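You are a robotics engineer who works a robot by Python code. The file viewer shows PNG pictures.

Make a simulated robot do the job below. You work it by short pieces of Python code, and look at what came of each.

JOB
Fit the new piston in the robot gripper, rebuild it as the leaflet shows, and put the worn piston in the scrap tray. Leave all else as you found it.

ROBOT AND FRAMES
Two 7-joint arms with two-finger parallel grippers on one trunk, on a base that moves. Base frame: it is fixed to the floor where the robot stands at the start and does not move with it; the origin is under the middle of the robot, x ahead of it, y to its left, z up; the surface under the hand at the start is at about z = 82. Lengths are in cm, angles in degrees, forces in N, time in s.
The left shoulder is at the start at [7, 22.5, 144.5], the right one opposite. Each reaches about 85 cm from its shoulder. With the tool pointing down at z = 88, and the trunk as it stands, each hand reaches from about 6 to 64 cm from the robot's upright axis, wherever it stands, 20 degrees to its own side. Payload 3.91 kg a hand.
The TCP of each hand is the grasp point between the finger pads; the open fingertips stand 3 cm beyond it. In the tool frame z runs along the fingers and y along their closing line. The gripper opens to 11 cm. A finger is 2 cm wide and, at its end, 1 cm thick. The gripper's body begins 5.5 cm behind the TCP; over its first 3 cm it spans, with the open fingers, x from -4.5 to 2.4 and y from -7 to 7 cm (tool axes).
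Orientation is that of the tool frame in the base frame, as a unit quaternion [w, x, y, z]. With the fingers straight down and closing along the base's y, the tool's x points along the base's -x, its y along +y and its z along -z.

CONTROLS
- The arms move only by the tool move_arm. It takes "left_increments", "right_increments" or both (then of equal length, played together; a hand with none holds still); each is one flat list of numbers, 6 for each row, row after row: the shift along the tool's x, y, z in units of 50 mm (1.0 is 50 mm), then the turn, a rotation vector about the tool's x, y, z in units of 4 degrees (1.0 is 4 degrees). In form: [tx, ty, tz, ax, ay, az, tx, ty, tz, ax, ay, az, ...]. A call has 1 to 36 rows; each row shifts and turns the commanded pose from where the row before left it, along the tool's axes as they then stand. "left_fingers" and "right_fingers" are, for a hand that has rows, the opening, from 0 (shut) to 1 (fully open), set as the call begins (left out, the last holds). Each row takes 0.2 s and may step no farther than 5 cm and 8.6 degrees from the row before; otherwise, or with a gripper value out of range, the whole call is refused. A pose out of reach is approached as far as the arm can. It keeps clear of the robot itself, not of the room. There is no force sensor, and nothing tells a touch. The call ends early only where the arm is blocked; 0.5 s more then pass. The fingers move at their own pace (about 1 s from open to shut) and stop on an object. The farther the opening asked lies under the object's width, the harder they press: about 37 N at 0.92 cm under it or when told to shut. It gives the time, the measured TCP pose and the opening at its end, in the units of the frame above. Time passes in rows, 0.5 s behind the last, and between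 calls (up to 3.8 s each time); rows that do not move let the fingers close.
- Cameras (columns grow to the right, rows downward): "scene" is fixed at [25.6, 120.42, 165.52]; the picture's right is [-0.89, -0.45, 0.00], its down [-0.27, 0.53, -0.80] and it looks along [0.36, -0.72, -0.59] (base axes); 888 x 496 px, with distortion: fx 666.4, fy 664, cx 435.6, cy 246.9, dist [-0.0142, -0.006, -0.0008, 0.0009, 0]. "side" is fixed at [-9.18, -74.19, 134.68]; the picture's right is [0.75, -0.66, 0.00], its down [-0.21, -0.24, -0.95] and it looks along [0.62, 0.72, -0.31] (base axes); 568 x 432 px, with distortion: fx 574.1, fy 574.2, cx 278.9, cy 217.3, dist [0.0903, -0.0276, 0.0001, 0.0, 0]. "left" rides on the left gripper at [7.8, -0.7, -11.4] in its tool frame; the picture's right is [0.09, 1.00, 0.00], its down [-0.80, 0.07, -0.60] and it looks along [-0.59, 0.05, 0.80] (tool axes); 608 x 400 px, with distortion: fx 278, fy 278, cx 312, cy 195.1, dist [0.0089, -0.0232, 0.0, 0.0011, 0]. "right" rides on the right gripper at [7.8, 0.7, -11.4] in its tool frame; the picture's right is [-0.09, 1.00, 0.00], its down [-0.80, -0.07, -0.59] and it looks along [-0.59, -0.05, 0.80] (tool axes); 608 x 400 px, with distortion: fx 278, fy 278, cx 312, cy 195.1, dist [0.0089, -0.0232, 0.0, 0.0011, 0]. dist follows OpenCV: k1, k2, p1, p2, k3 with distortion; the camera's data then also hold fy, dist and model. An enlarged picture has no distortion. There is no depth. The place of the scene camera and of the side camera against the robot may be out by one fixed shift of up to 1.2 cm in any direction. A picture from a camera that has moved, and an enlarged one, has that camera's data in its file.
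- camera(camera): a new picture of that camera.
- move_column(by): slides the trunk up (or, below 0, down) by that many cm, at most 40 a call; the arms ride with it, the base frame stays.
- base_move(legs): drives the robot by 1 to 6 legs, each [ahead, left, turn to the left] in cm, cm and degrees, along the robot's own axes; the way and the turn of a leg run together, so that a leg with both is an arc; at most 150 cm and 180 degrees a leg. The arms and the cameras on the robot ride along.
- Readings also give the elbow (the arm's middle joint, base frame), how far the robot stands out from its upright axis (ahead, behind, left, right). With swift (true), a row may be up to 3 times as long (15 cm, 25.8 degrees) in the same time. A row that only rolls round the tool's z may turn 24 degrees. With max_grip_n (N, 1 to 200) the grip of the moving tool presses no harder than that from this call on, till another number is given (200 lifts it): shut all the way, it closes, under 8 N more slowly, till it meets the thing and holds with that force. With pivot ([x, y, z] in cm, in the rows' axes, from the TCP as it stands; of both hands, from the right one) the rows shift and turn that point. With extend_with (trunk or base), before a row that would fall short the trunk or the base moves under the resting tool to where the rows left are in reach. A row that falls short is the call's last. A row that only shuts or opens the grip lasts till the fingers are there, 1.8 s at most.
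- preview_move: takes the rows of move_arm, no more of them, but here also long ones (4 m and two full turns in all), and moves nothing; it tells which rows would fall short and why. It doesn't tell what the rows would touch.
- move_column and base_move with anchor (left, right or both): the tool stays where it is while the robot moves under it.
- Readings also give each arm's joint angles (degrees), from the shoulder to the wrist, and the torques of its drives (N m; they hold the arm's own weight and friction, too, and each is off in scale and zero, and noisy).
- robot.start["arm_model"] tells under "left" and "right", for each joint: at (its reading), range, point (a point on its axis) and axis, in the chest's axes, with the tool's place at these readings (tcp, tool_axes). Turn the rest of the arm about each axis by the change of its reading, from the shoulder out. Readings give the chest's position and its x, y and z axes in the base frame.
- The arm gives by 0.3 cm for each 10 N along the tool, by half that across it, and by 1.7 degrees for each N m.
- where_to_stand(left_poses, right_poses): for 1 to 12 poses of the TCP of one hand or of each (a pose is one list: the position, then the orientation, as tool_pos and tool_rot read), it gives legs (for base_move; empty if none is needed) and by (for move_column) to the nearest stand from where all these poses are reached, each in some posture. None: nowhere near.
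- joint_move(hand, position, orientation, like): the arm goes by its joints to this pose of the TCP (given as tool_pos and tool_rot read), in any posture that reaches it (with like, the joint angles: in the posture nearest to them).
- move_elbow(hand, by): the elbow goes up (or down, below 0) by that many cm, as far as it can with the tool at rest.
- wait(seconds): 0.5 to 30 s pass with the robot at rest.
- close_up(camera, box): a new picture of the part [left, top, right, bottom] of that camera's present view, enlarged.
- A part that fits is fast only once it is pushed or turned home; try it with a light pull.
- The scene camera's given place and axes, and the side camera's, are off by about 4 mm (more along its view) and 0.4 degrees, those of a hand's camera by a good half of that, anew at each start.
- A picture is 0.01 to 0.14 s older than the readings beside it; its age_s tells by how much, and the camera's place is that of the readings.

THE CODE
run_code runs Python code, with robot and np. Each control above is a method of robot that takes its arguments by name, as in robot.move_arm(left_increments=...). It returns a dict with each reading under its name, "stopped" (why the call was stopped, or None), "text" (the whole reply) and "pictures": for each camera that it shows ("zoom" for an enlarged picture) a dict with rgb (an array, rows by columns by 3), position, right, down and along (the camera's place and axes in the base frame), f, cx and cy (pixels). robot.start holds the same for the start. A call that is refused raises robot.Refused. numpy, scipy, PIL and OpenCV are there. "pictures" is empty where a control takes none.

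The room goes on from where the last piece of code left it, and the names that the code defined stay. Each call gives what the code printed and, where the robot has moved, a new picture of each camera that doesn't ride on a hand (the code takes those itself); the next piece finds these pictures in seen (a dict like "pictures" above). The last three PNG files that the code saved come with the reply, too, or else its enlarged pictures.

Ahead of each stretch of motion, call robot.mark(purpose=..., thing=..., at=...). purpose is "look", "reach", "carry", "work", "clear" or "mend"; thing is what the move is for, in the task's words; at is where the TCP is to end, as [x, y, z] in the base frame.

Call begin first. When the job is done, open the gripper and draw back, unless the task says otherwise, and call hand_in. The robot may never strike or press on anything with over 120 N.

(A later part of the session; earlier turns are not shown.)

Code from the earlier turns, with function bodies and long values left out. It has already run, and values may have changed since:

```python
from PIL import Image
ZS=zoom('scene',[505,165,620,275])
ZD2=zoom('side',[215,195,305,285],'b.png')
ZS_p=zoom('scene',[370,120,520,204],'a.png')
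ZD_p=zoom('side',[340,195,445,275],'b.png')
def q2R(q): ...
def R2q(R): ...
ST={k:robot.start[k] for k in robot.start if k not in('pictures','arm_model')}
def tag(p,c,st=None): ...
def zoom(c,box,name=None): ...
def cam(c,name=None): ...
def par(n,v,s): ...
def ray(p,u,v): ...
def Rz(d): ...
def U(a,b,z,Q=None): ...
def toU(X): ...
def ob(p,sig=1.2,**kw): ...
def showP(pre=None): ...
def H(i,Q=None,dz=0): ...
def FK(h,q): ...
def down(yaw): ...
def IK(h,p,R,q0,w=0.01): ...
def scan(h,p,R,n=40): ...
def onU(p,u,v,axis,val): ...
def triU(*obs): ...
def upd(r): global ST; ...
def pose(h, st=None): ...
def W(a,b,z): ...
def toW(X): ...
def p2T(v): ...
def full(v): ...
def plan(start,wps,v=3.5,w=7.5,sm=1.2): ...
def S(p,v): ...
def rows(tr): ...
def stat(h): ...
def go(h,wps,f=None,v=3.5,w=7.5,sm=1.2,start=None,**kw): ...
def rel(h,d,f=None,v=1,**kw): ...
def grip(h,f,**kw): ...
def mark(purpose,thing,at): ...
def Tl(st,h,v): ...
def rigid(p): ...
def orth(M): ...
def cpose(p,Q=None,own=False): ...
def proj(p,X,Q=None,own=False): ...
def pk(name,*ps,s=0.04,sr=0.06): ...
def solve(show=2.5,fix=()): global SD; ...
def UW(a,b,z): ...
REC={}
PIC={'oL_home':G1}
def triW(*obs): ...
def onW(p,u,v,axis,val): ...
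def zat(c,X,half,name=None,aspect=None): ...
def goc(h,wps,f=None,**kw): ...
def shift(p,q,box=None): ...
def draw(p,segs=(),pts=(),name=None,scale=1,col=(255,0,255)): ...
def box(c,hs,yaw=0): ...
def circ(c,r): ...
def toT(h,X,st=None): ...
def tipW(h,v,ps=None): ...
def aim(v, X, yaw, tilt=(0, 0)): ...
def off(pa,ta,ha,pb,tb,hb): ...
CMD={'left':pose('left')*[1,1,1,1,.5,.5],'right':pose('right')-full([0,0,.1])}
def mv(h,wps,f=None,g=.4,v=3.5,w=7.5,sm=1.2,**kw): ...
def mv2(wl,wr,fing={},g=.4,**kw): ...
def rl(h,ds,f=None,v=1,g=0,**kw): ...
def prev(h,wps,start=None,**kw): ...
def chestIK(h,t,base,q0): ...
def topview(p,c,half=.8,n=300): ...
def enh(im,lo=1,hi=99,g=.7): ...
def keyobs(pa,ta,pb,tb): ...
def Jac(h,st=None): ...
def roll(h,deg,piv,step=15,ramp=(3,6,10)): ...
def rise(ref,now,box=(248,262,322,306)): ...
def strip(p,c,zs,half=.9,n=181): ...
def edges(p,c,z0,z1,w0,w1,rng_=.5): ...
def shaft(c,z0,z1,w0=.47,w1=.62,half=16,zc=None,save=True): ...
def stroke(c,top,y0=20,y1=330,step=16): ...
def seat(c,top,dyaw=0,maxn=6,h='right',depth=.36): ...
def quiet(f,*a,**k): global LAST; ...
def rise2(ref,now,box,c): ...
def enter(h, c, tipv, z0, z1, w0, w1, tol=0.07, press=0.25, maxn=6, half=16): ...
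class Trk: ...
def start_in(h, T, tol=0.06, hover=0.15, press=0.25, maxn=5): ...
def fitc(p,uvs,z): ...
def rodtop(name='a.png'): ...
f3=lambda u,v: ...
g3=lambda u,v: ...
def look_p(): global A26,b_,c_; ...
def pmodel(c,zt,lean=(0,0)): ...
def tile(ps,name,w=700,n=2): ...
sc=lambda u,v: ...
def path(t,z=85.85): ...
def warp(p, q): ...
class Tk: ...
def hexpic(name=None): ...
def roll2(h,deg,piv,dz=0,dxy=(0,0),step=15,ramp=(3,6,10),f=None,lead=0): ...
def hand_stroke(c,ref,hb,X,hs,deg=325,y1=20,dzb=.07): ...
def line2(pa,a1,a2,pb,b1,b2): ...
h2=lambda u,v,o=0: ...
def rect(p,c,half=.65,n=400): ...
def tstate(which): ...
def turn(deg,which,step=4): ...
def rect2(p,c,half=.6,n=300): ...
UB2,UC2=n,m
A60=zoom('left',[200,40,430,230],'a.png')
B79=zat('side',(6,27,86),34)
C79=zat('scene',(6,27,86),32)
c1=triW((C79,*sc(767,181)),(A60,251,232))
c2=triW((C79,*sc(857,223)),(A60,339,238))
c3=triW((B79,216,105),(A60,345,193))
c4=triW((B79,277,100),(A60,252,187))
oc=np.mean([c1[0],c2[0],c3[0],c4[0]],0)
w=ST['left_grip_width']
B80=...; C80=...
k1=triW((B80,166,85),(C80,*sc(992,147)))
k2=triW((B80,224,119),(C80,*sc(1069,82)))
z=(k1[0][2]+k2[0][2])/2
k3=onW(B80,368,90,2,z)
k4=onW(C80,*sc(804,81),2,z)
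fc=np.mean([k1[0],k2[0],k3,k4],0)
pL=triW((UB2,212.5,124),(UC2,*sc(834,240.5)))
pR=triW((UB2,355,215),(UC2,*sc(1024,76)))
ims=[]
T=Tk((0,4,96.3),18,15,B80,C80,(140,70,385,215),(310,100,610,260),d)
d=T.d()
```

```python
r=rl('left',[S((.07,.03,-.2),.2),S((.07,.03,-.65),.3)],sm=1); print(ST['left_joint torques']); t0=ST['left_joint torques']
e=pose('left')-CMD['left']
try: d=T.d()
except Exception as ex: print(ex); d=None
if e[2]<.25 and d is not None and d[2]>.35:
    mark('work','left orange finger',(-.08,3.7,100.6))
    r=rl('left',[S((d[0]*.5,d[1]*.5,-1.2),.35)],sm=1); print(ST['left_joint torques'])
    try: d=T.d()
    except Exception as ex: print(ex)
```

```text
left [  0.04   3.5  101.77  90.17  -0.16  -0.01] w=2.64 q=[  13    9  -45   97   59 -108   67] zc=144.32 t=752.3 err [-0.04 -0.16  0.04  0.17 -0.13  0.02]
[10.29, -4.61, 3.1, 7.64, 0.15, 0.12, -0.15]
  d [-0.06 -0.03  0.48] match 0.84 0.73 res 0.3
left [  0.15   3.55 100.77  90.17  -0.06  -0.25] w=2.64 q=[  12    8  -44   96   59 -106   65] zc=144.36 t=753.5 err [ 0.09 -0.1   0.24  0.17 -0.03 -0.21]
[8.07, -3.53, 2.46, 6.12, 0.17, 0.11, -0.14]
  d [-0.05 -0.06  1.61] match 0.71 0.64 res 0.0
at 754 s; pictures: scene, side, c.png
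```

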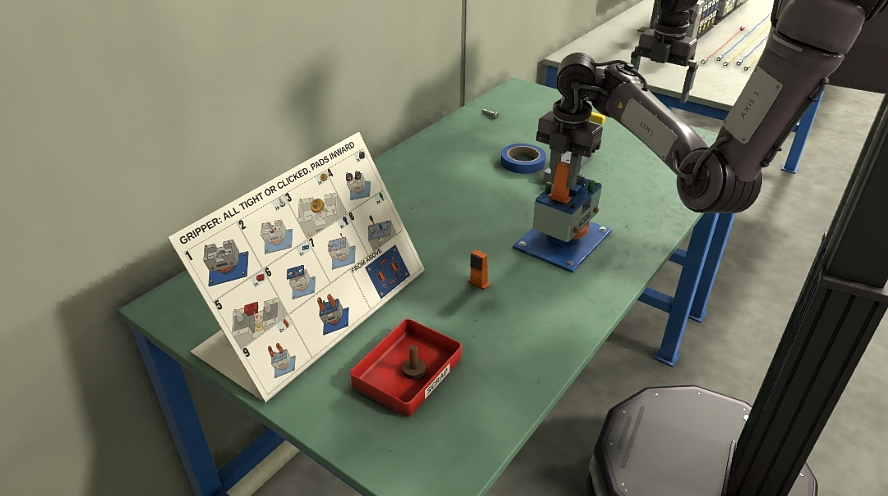

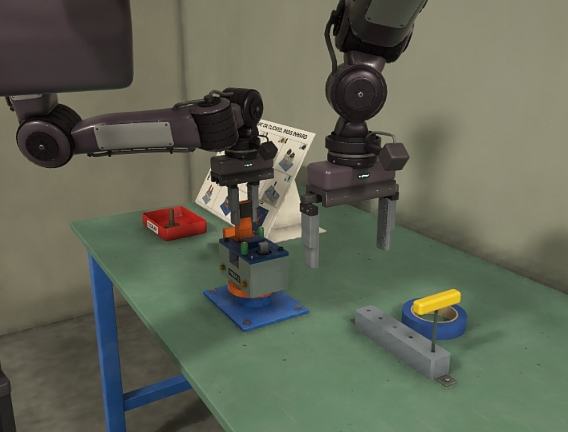

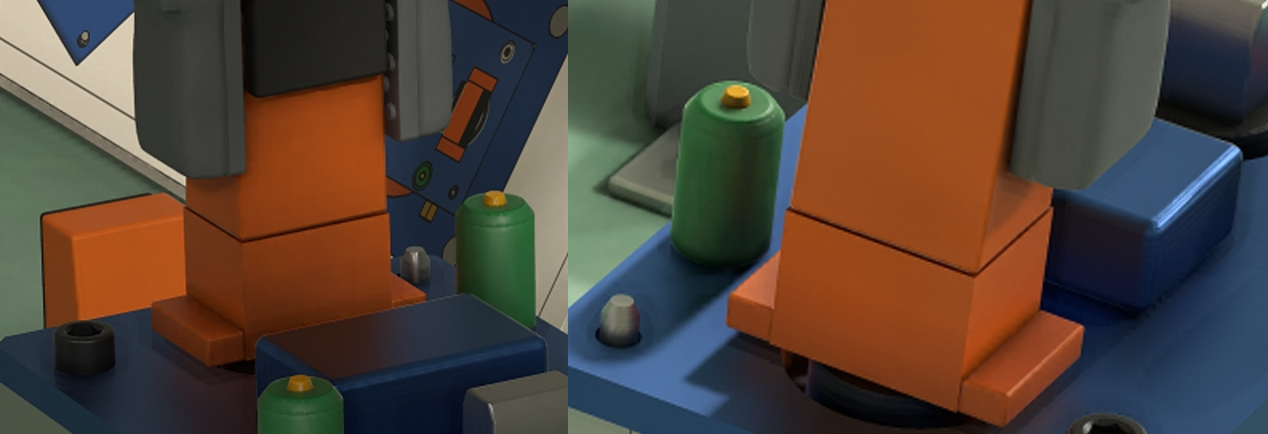

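```python
b0,c0_=T.b,T.c
r=rl('left',[S((0,0,-.6),.22)],sm=1); print(ST['left_joint torques'])
B81=zat('side',(0,4,96.3),18); C81=zat('scene',(0,4,96.3),15)
bb=(150,190,390,300); bc=(300,230,600,400)
print('press',shift(b0,B81,bb),shift(c0_,C81,bc))
o5=warp(ZS_p,C81) if ZS_p['position'][1]>100 else None; o6=warp(ZD_p,B81)
print('vs start',shift(o5,C81,bc),shift(o6,B81,bb))
r=rl('left',[S((0,0,100.84-CMD['left'][2]),.22)],sm=1.5); print(ST['left_joint torques'])
B82=zat('side',(0,4,96.3),18); C82=zat('scene',(0,4,96.3),15)
print('pull',shift(B81,B82,bb),shift(C81,C82,bc))
Image.fromarray(np.vstack([np.hstack([o6['rgb'][:434],o5['rgb'][32:466,94:794]]),np.hstack([B82['rgb'][:434],C82['rgb'][32:466,94:794]])])).save('c.png')
```

```text
left [ -0.04   3.46 100.73  90.17   0.01  -0.16] w=2.64 q=[  12    8  -44   95   59 -106   65] zc=144.33 t=754.5 err [-0.1  -0.19  0.8   0.17  0.04 -0.13]
[3.76, -2.21, 1.44, 2.05, 0.2, 0.7, -0.22]
press (array([0.78, 6.4 ]), 0.95) (array([0.52, 5.7 ]), 0.99)
vs start (array([-300, -230]), 1.0) (array([-150, -190]), 1.0)
left [ -0.09   3.47 100.73  90.08   0.19  -0.31] w=2.64 q=[  12    8  -44   96   59 -106   66] zc=144.33 t=756.0 err [-0.15 -0.18 -0.11  0.08  0.22 -0.27]
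[10.78, -5.37, 1.9, 8.59, 0.19, -0.35, -0.04]
pull (array([-2.07,  0.06]), 0.99) (array([2.81, 0.41]), 0.99)
at 756 s; pictures: scene, side, c.png
```

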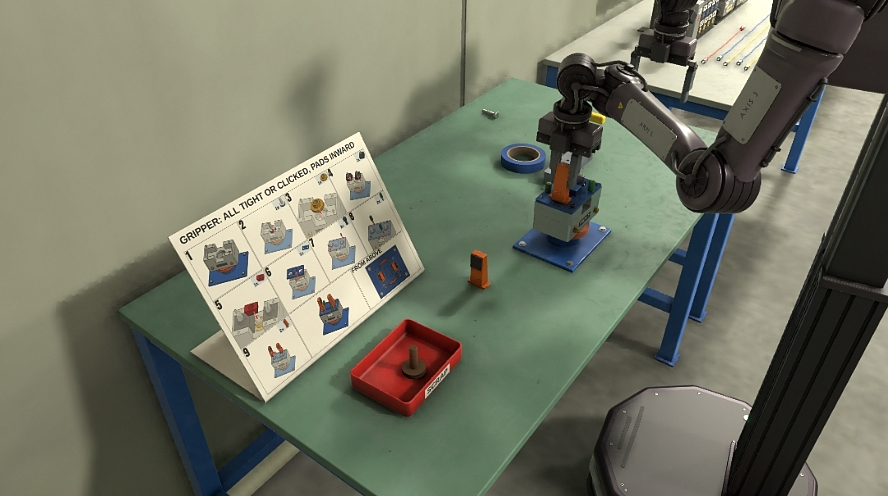

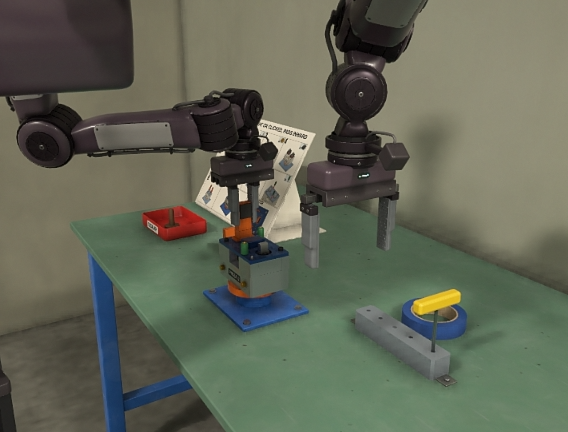

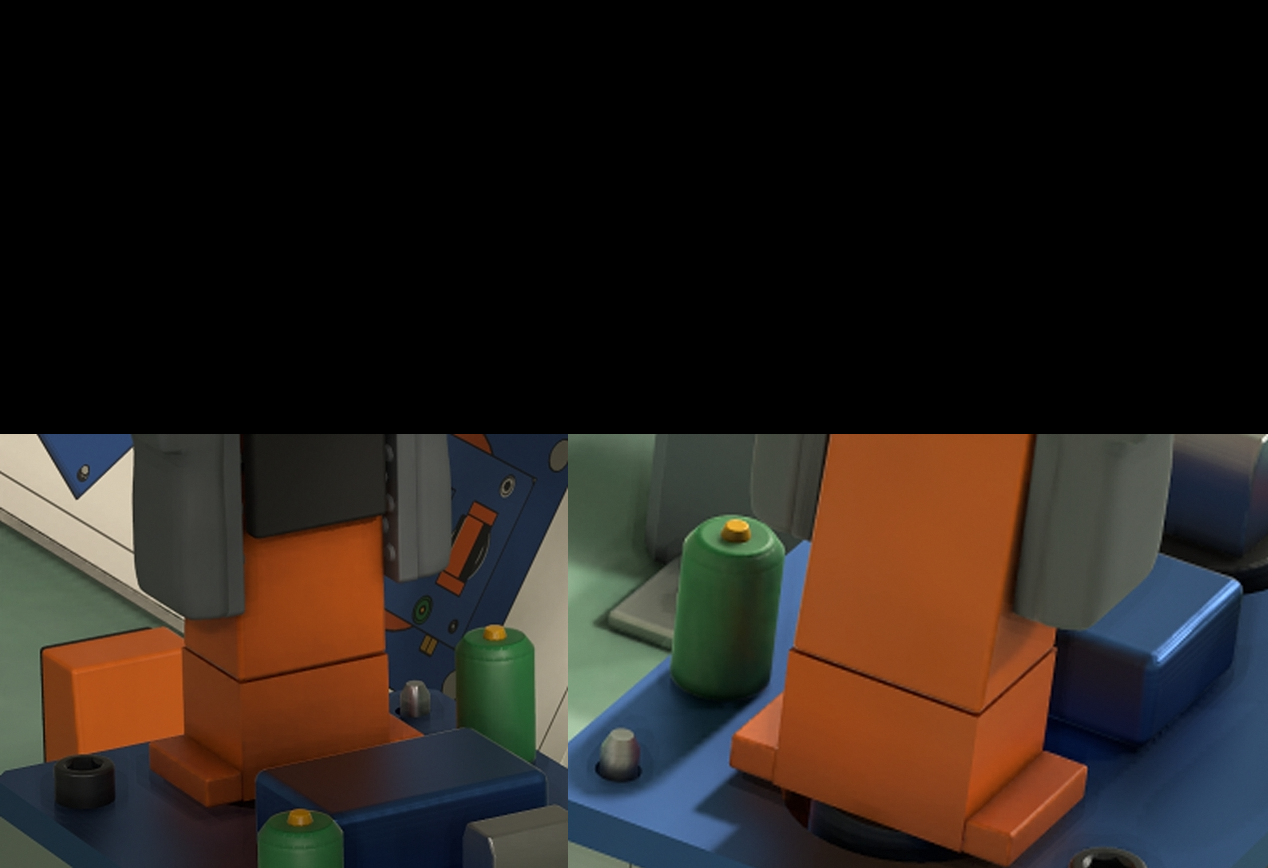

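```python
for k in ('ZS','ZD2','ZD3','ZD_f','ZS_t','ZS_r','ZD_r','ZK','C3'):
    p=globals()[k]; print(k,np.round(proj(p,W(0,4,96))),p['rgb'].shape,p['position'][1]>100)
o5=warp(ZS,C81); o6=warp(ZD2,B81)
print('vs start',shift(o5,C82,bc),shift(o6,B82,(150,190,300,300)))
Image.fromarray(np.vstack([np.hstack([o6['rgb'][:434],o5['rgb'][32:466,94:794]]),np.hstack([B82['rgb'][:434],C82['rgb'][32:466,94:794]])])).save('c.png')
```

```text
ZS [434. 121.] (498, 888, 3) True
ZD2 [202. 169.] (434, 568, 3) False
ZD3 [-347. -187.] (434, 568, 3) False
ZD_f [460. 406.] (434, 568, 3) False
ZS_t [1099. -534.] (498, 888, 3) True
ZS_r [-173.  897.] (498, 888, 3) True
ZD_r [-160.  281.] (434, 568, 3) False
ZK [-770. -269.] (434, 568, 3) False
C3 [396. 382.] (498, 888, 3) True
vs start (array([154.66,  54.18]), 0.67) (array([1.61, 1.1 ]), 0.94)
at 756 s; pictures: c.png
```

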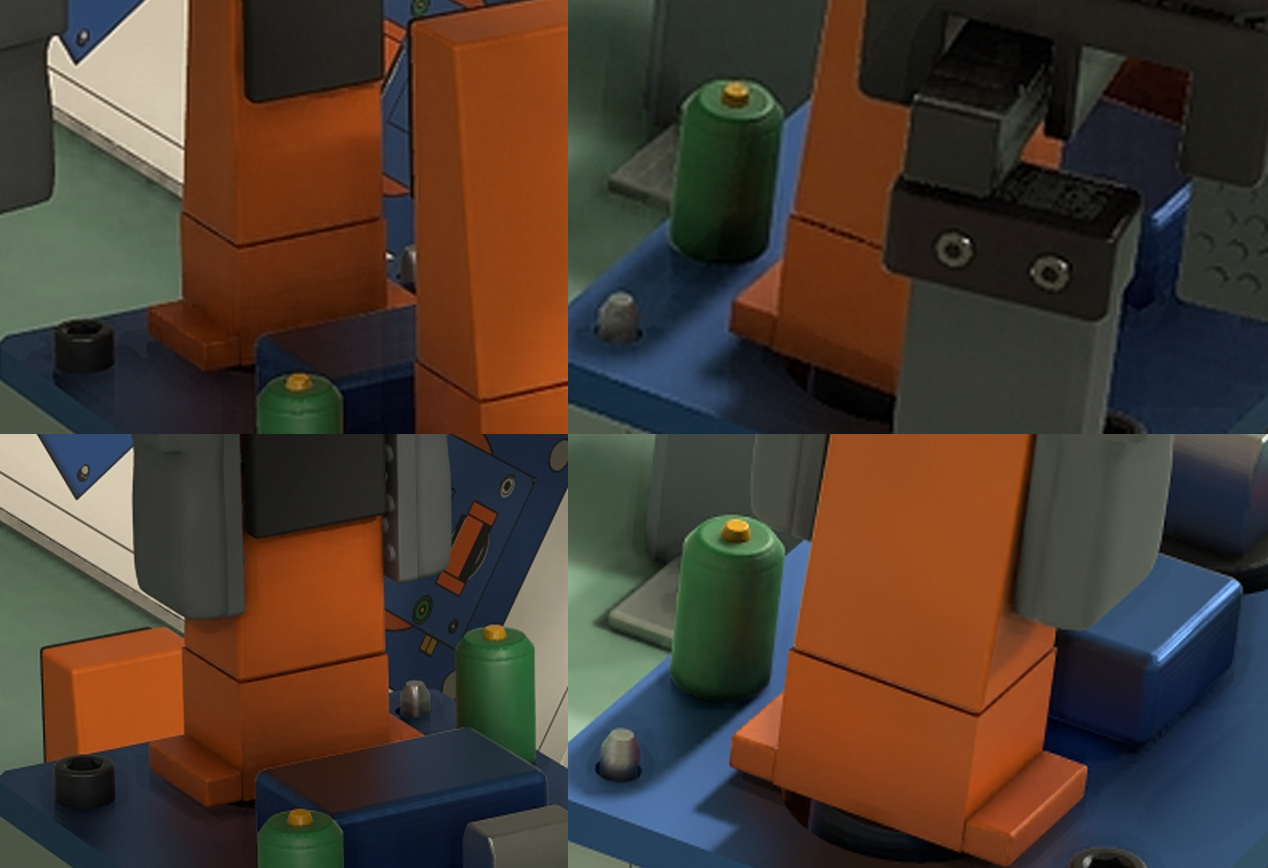

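```python
mark('clear','left orange finger',(0,9,101.5))
r=rl('left',[(0,0,-.25),(0,0,-.25)],f=4.6,v=.3,sm=1)
mark('reach','right orange finger',(6.05,23.2,88.2))
r=mv('left',[S((0,8,101.6,90,0,0),2),(5.6,21.5,98,90,0,0),(6.05,23.1,95.5,90,0,0),S((6.05,23.1,93.5,90,0,0),2)],v=3.2,sm=1.4)
A62=zoom('left',[200,40,430,230],'a.png')
B83=zat('side',(6,23,87),24); C83=zat('scene',(6,23,86),26)
Image.fromarray(np.hstack([B83['rgb'][:434],C83['rgb'][32:466,94:794]])).save('c.png')
n=zat('side',(0,4,96.3),18); print(shift(o6,n,(150,190,300,300))); Image.fromarray(np.hstack([o6['rgb'],n['rgb']])).save('b.png')
```

```text
left [  0.01   3.61 100.57  90.08   0.09  -0.07] w=4.64 q=[  12    8  -44   96   59 -106   66] zc=144.41 t=757.2 err [-0.04 -0.04 -0.02  0.08  0.12 -0.04]
left [ 5.79 23.   93.32 90.08  0.    0.  ] w=4.64 q=[ 16  -3   0  71  45 -86  36] zc=144.41 t=759.8 err [-0.26 -0.1  -0.18  0.08  0.    0.  ]
(array([3.03, 1.58]), 0.94)
at 760 s; pictures: scene, side, a.png, c.png, b.png
```

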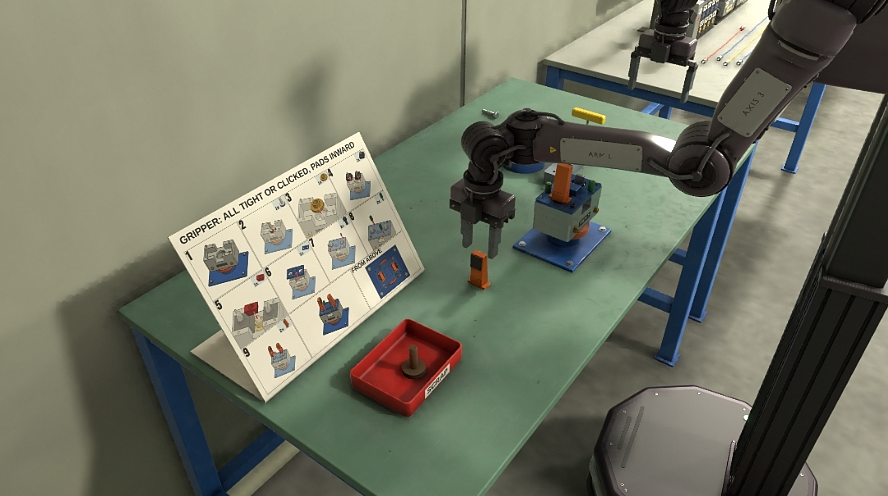

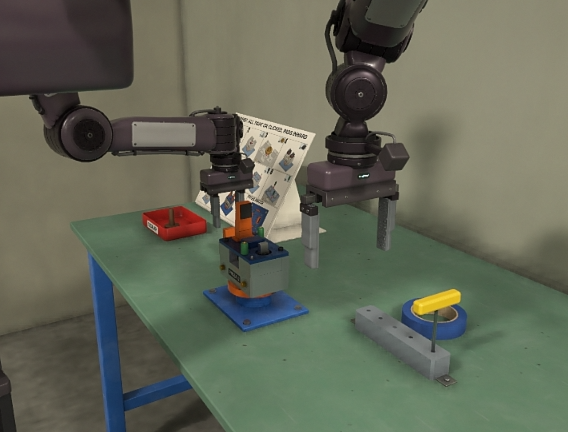

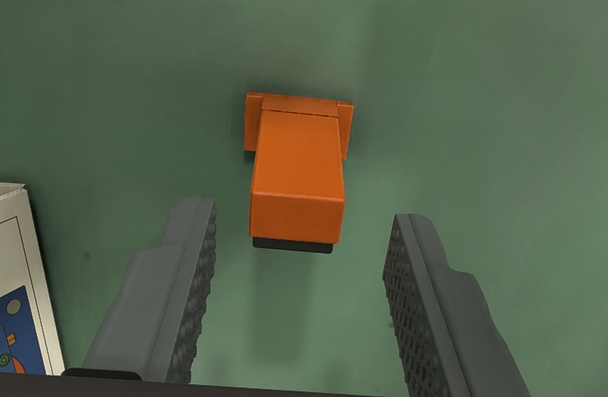

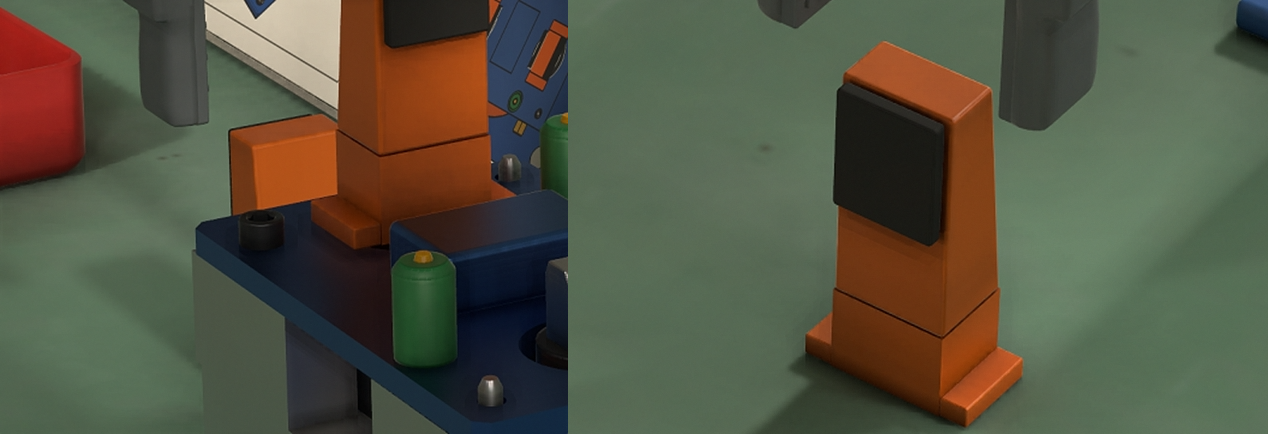

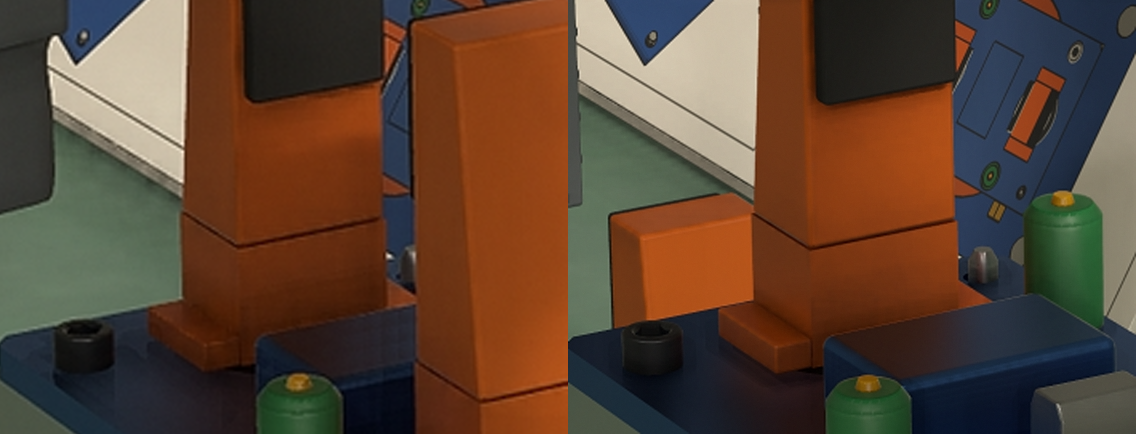

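```python
ks=[onW(C83,*sc(*uv),2,84.02) for uv in [(833,289),(942,338),(999,289)]]; fcp=(ks[0]+ks[2])/2; print(ks,fcp)
tc=triW((C83,*sc(917,82)),(A62,297,218))[0]; print(tc)
gx=np.array([(tc[0]+fcp[0])/2+.03,tc[1]])
r=mv('left',[(gx[0],gx[1],88.15,90,0,0)],v=1.8,sm=1.2)
grip('left',0); PIC['oR_g2']=zoom('left',[200,40,430,230]); REC['oR_g2']=pose('left'); w=ST['left_grip_width']
tb=-4.07+(gx[1]-fcp[1]); print(tb)
wps=[(6.05,23,94,90,0,0),(6,19,99.5,90,0,0),(5.6,11,104,90,0,0),(5.3,-.8,104,90,0,0),(.2,tb,104,90,0,0),S((-.08,tb,103.5,90,0,0),1),S((-.08,tb,102.7,90,0,0),.8)]
pv_=prev('left',wps,v=2.5,sm=1.9); print(pv_)
if 2.45<w<2.75 and pv_.startswith('every'):
    mark('carry','right orange finger',(-.1,tb,100.5))
    r=mv('left',wps,v=2.5,sm=1.9)
    A63=zoom('left',[200,40,430,230])
    B84=zat('side',(0,-4,96.3),18); C84=zat('scene',(0,-4,96.3),15)
    Image.fromarray(np.hstack([B84['rgb'][:434],C84['rgb'][32:466,94:794]])).save('c.png'); tile([PIC['oR_g2'],A63],'a.png',w=608)
```

```text
[array([ 7.4 , 23.86, 84.02]), array([ 4.76, 23.83, 84.02]), array([ 4.7 , 21.84, 84.02])] [ 6.05 22.85 84.02]
[ 6.04 22.99 89.35]
left [ 5.94 22.82 88.05 90.08  0.09 -0.07] w=4.64 q=[ 18  -7   8  61  39 -75  37] zc=144.43 t=761.3 err [-0.14 -0.17 -0.1   0.08  0.09 -0.07]
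left [ 5.87 22.96 88.18 90.08  0.25 -0.06] w=2.61 q=[ 18  -7   8  61  39 -75  37] zc=144.43 t=762.3
-3.9301799217318454
every row is in reach
left [ -0.11  -3.84 102.93  90.01  -0.07  -0.09] w=2.61 q=[  18    4  -55   93   59 -110   76] zc=144.4 t=766.6 err [-0.03  0.09  0.23  0.01 -0.07 -0.09]
at 767 s; pictures: scene, side, c.png, a.png
```

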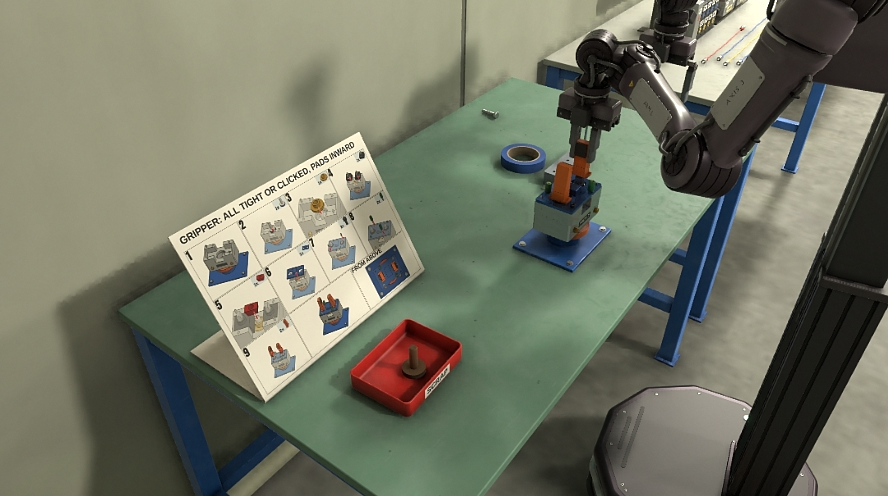

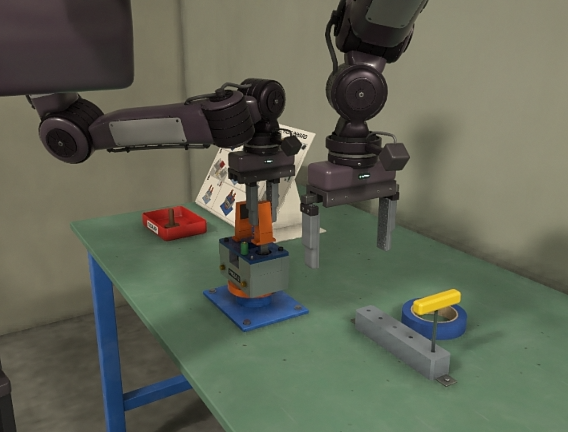

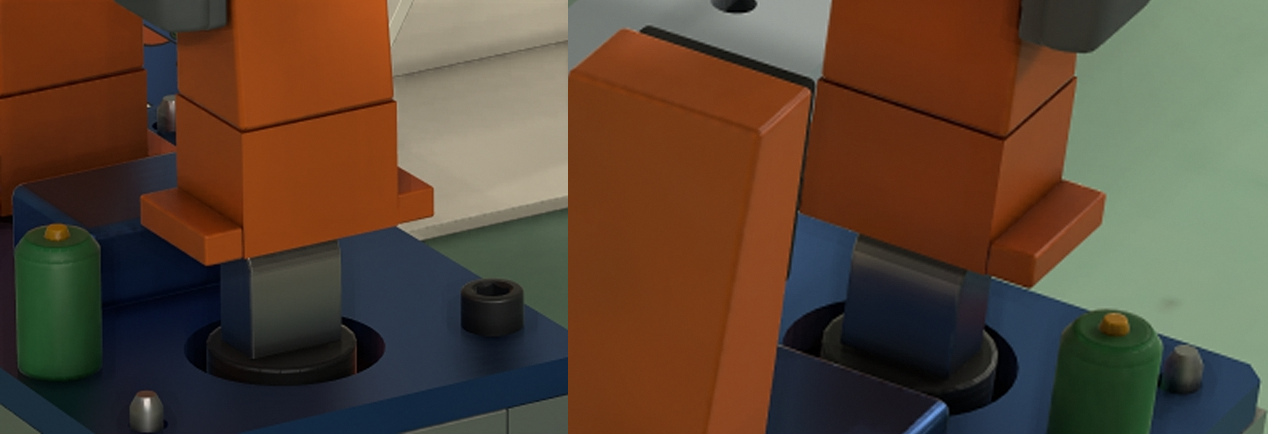

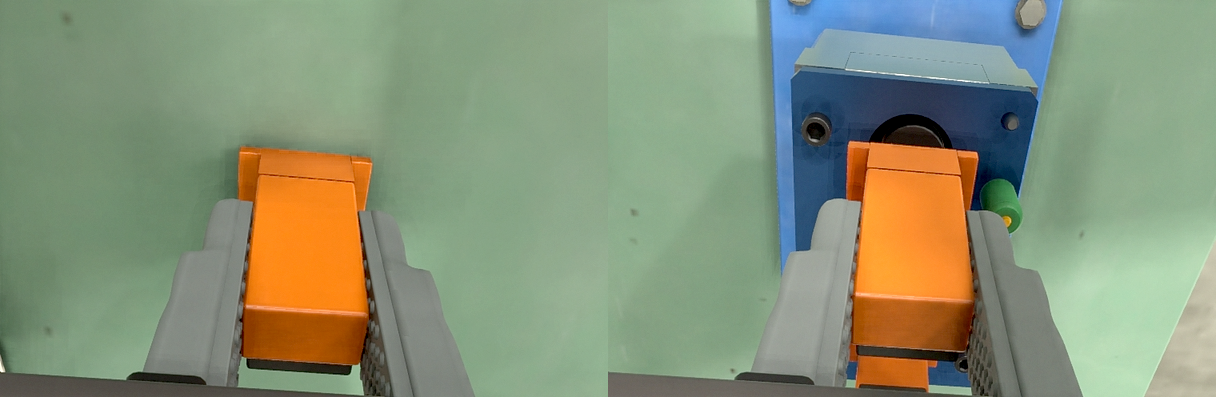

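```python
k1=triW((B84,177,95),(C84,*sc(1004,138))); k2=triW((B84,242,131),(C84,*sc(1076,78)),(A63,963-608,175)); print(k1,k2)
z=(k1[0][2]+k2[0][2])/2; k3=onW(B84,396,100,2,z); k4=onW(C84,*sc(818,78),2,z); print(k3,k4)
fc=np.mean([k1[0],k2[0],k3,k4],0); print('foot centre',fc, 'yaw',np.degrees(np.arctan2(*((k3-k2[0])+(k4-k1[0]))[[1,0]])))
bt=triW((B84,208,266),(C84,*sc(1101,222))); print('bottom',onW(B84,244,257,1,k2[0][1]),onW(C84,*sc(989,275),1,k1[0][1]),bt)
ims=[]
for p in (B84,C84):
    ims.append(draw(p,box((-.08,-4.05,95.1),(.8,.45,.8))+box((fc[0],fc[1],z-1),(1.33,1.0,1)),scale=2))
Image.fromarray(np.hstack([ims[0][100:800,250:900],ims[1][160:860,450:1300]])).save('a.png')
```

```text
(array([-1.37, -3.2 , 98.31]), array([0.01, 0.01])) (array([-1.43, -5.15, 98.36]), array([0.08, 0.02, 0.09]))
[ 1.3  -5.2  98.34] [ 1.29 -3.14 98.34]
foot centre [-0.05 -4.17 98.34] yaw 0.06978123645356274
bottom [-1.34 -5.15 96.31] [-1.44 -3.2  96.3 ] (array([-2.01, -5.26, 96.34]), array([0., 0.]))
at 767 s; pictures: a.png
```

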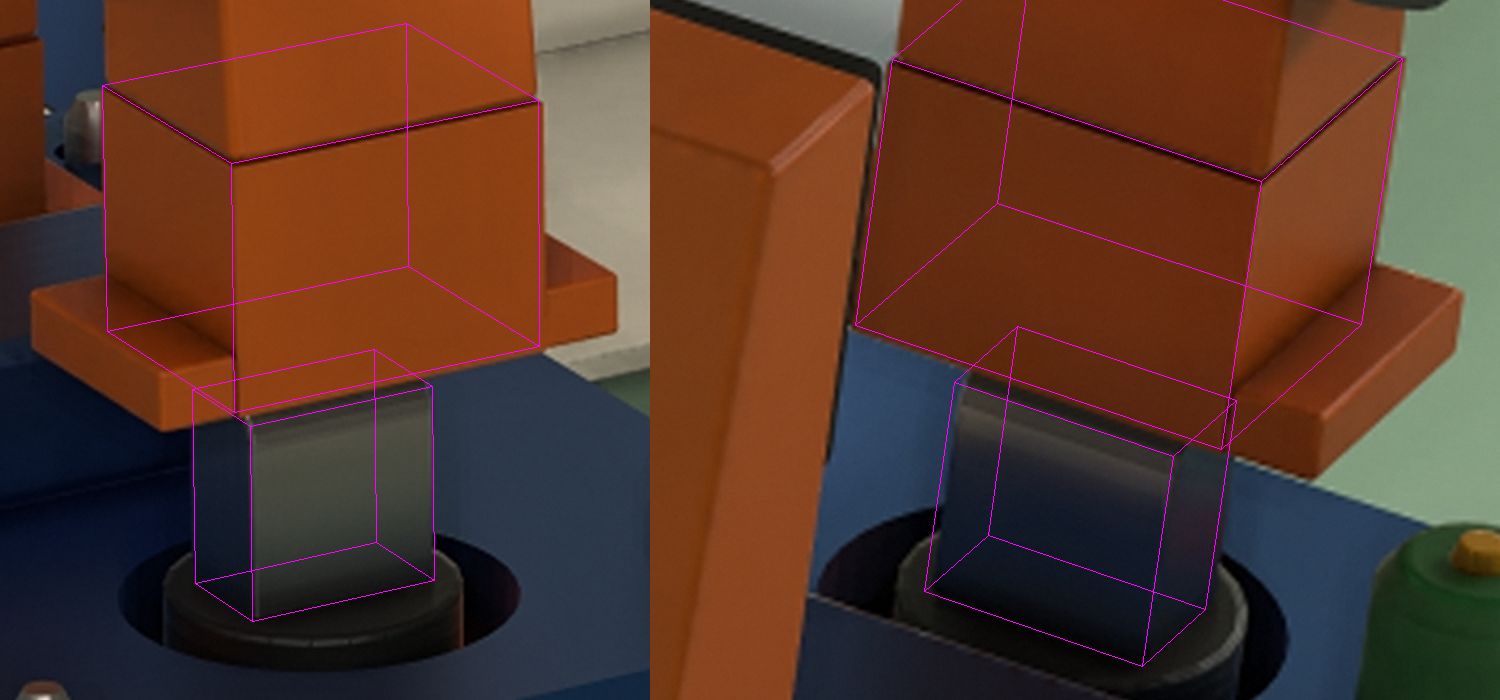

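```python
d=np.array([-.1,-4.08,96.02])-np.array([fc[0],fc[1],96.32]); print(d)
T=Tk((0,-4,96.3),18,15,B84,C84,(180,80,395,230),(400,100,600,260),d)
r=rl('left',[S((d[0]+.03,d[1]+.03,-.12),.15),S((d[0]+.03,d[1]+.03,-.75),.3)],sm=1); print(ST['left_joint torques'])
try: d=T.d()
except Exception as ex: print(ex)
```

```text
[-0.05  0.09 -0.3 ]
left [  0.    -3.71 102.62  90.01  -0.07  -0.09] w=2.61 q=[  18    4  -55   93   59 -109   76] zc=144.43 t=767.8 err [ 0.11  0.06  0.58  0.01 -0.04 -0.05]
[5.19, -5.4, 0.27, 3.74, 0.23, 0.07, -0.04]
  d [-0.08 -0.09 -0.05] match 0.98 0.99 res 0.0
at 768 s; pictures: scene, side, c.png
```

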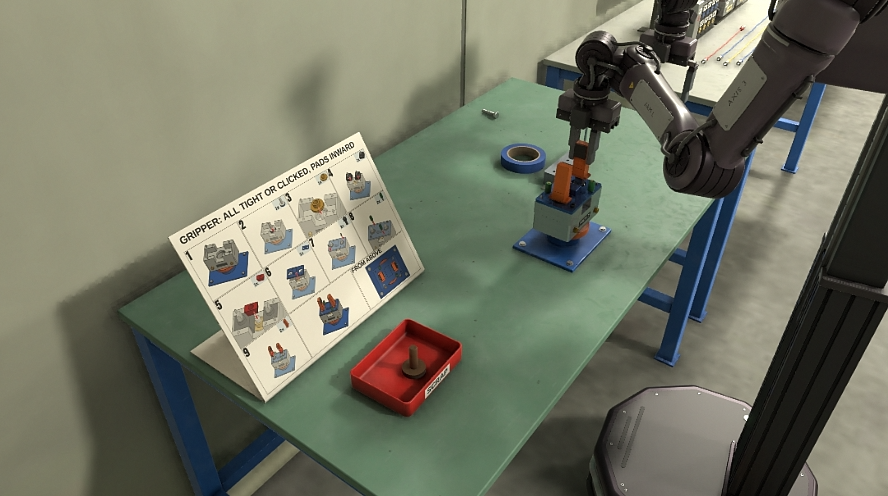

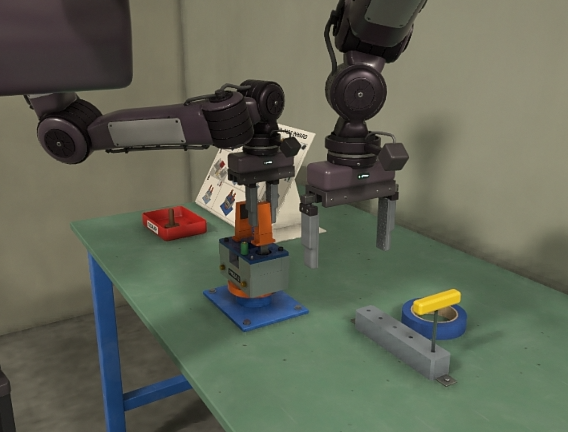

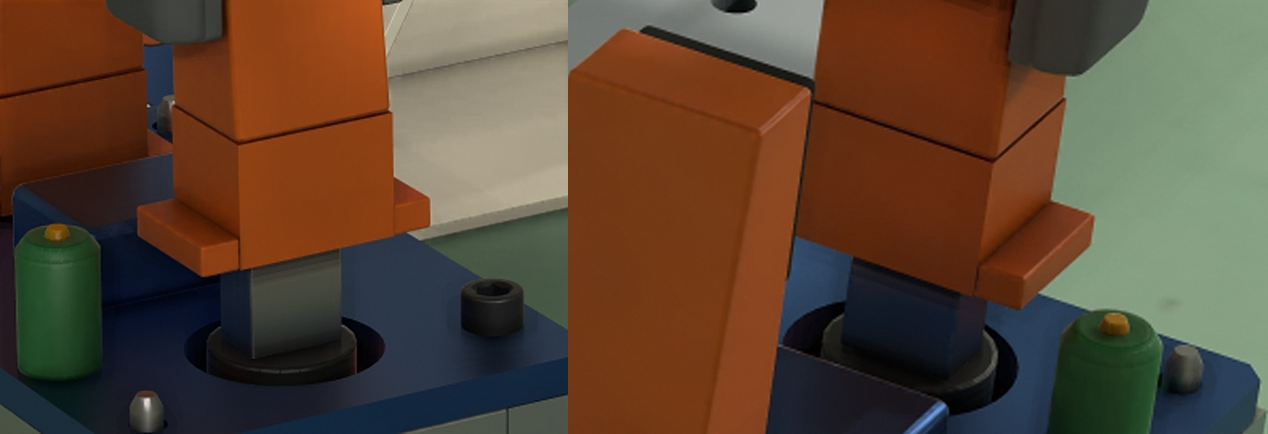

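```python
r=rl('left',[S((0,0,.36),.2),S((-.07,-.13,.36),.07)],sm=1); print(ST['left_joint torques'])
try: d=T.d()
except Exception as ex: print(ex)
```

```text
left [  0.04  -3.88 102.63  90.08   0.01  -0.16] w=2.61 q=[  18    4  -55   93   59 -109   76] zc=144.37 t=769.1 err [ 0.22  0.02  0.23  0.08  0.04 -0.13]
[8.3, -6.86, 1.53, 6.43, 0.24, -0.08, -0.03]
  d [-0.11  0.08 -0.05] match 0.98 0.98 res 0.0
at 769 s; pictures: scene, side, c.png
```

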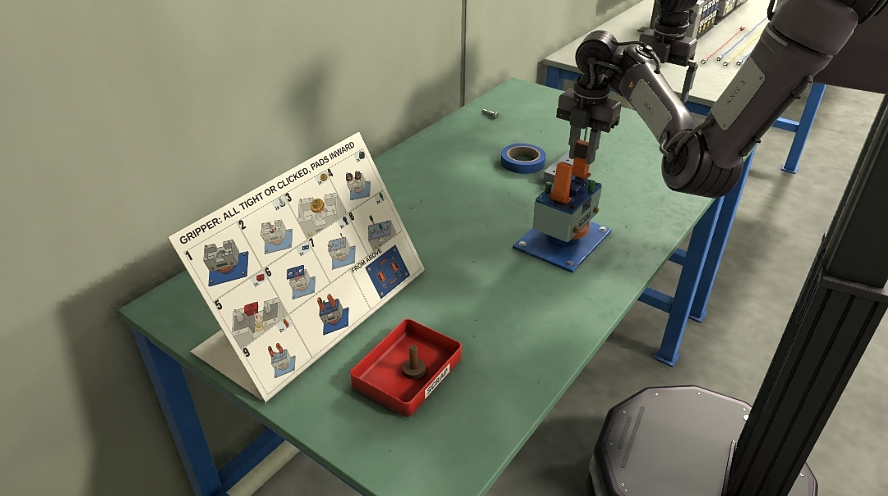

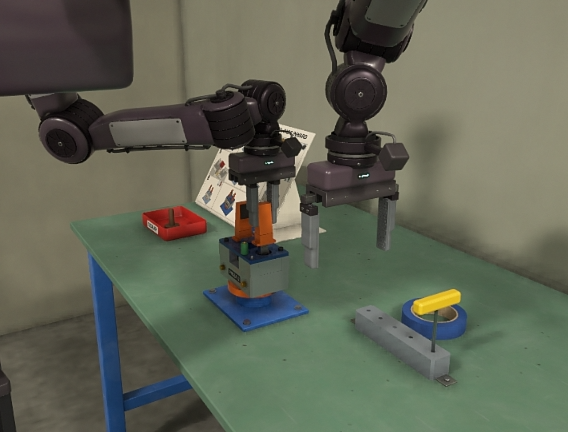

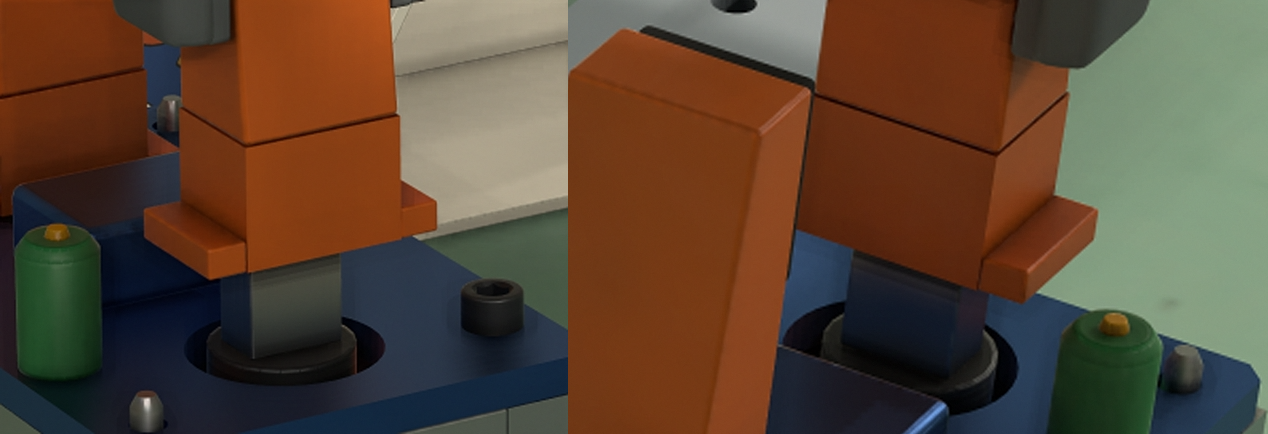

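```python
r=rl('left',[S((-.14,.07,0),.06)],sm=1); print(ST['left_joint torques'])
try: d=T.d()
except Exception as ex: print(ex)
```

```text
left [  0.02  -3.89 102.64  89.92  -0.05  -0.41] w=2.61 q=[  18    4  -55   93   59 -109   76] zc=144.37 t=770.0 err [ 0.33 -0.06  0.24 -0.08 -0.02 -0.38]
[6.45, -6.38, 1.35, 5.87, 0.25, -0.45, -0.1]
  d [-0.1   0.09 -0.05] match 0.98 0.99 res 0.0
at 770 s; pictures: scene, side, c.png
```

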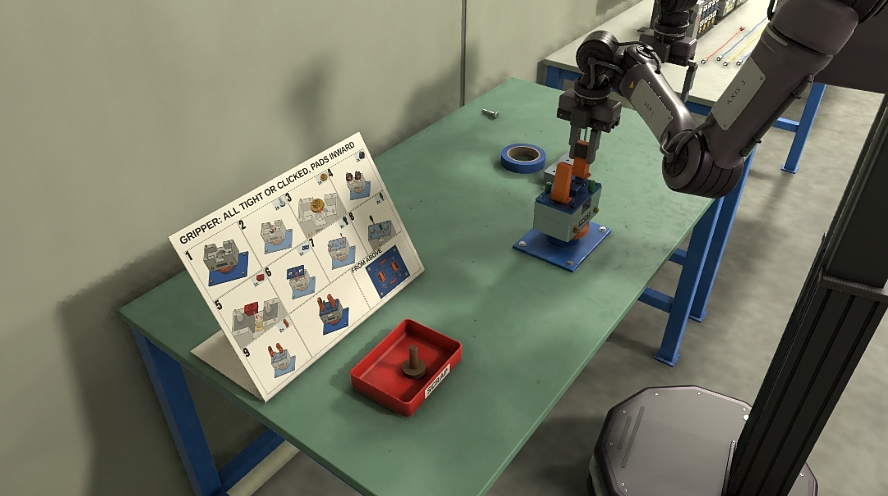

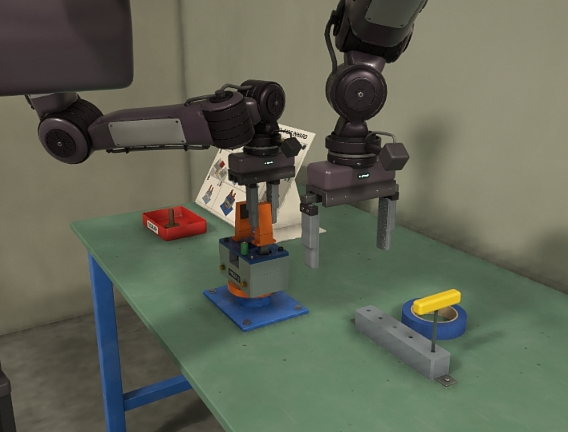

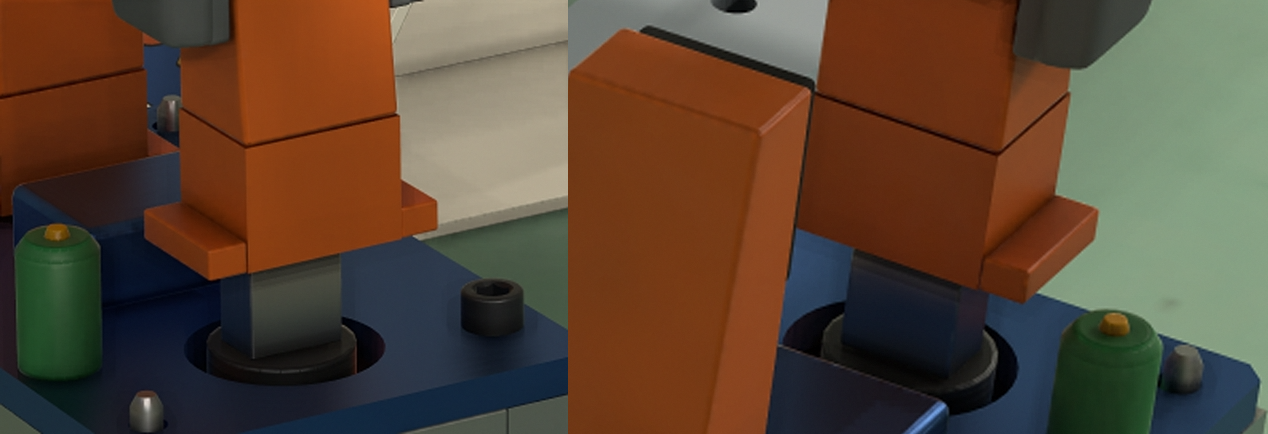

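```python
r=rl('left',[S((.1,0,.2),.15),S((.1,0,.42),.15)],sm=1); print(ST['left_joint torques']); d=T.d()
if d[2]<-.1 and np.linalg.norm(d[:2])>.045:
    r=rl('left',[S((d[0]*.85,d[1]*.85,0),.06)],sm=1); d=T.d()
```

```text
left [ -0.08  -3.86 102.82  90.08  -0.07  -0.09] w=2.61 q=[  18    4  -55   94   59 -110   77] zc=144.46 t=771.2 err [ 0.14 -0.03 -0.    0.08 -0.04 -0.05]
[10.32, -6.4, 2.72, 7.76, 0.24, -0.19, -0.11]
  d [-0.04  0.04 -0.23] match 0.99 0.99 res 0.2
left [ -0.08  -3.78 102.75  90.17  -0.07  -0.09] w=2.61 q=[  18    4  -55   94   59 -110   76] zc=144.46 t=772.0 err [ 0.17  0.01 -0.07  0.17 -0.04 -0.05]
  d [ 0.05  0.01 -0.17] match 0.98 0.99 res 0.3
at 772 s; pictures: scene, side, c.png
```

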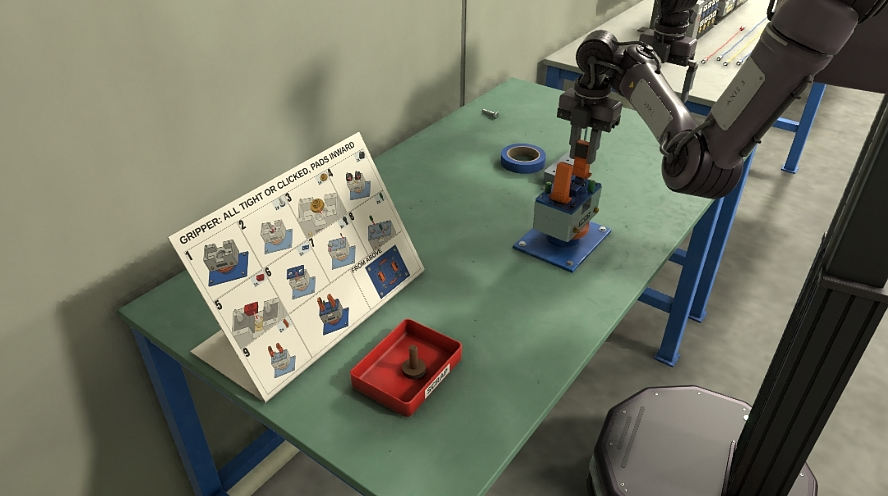

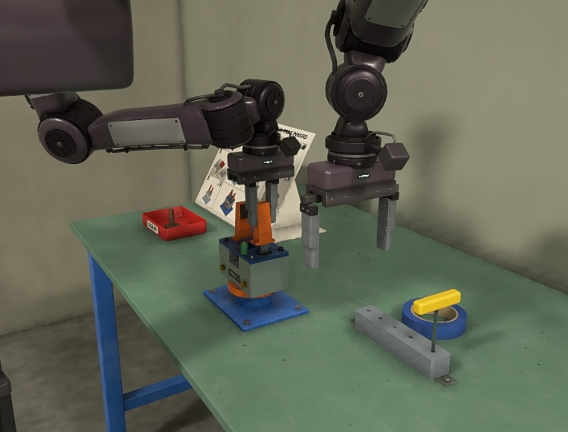

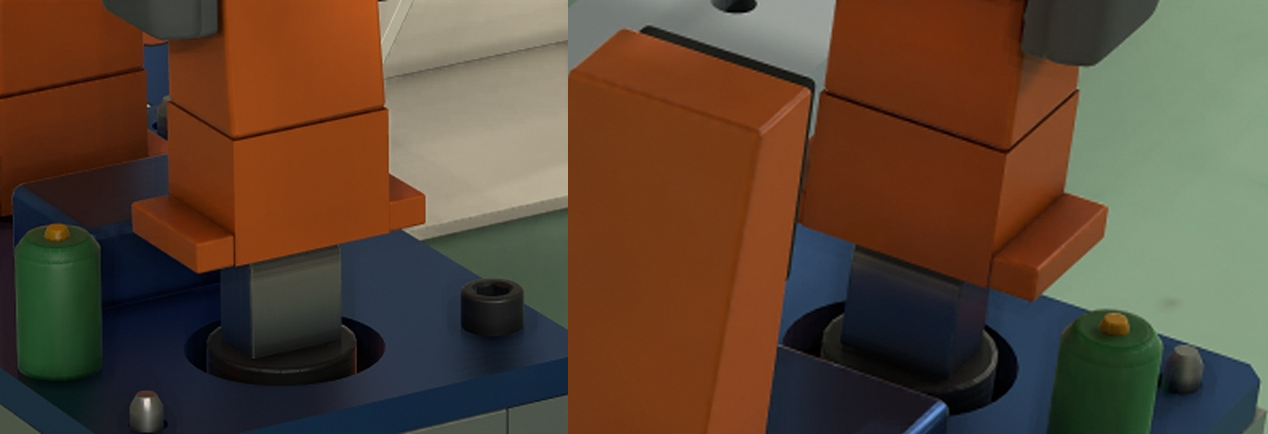

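```python
r=rl('left',[S((.01,-.02,-.42),.14)],sm=1); print(ST['left_joint torques']); d=T.d()
```

```text
left [ -0.23  -3.74 102.81  90.17  -0.04  -0.41] w=2.61 q=[  18    4  -55   93   59 -109   76] zc=144.4 t=773.2 err [ 0.01  0.07  0.41  0.17 -0.01 -0.38]
[7.42, -6.37, 1.99, 5.5, 0.25, -0.05, -0.16]
  d [ 0.09 -0.03 -0.04] match 0.98 0.99 res 0.1
at 773 s; pictures: scene, side, c.png
```

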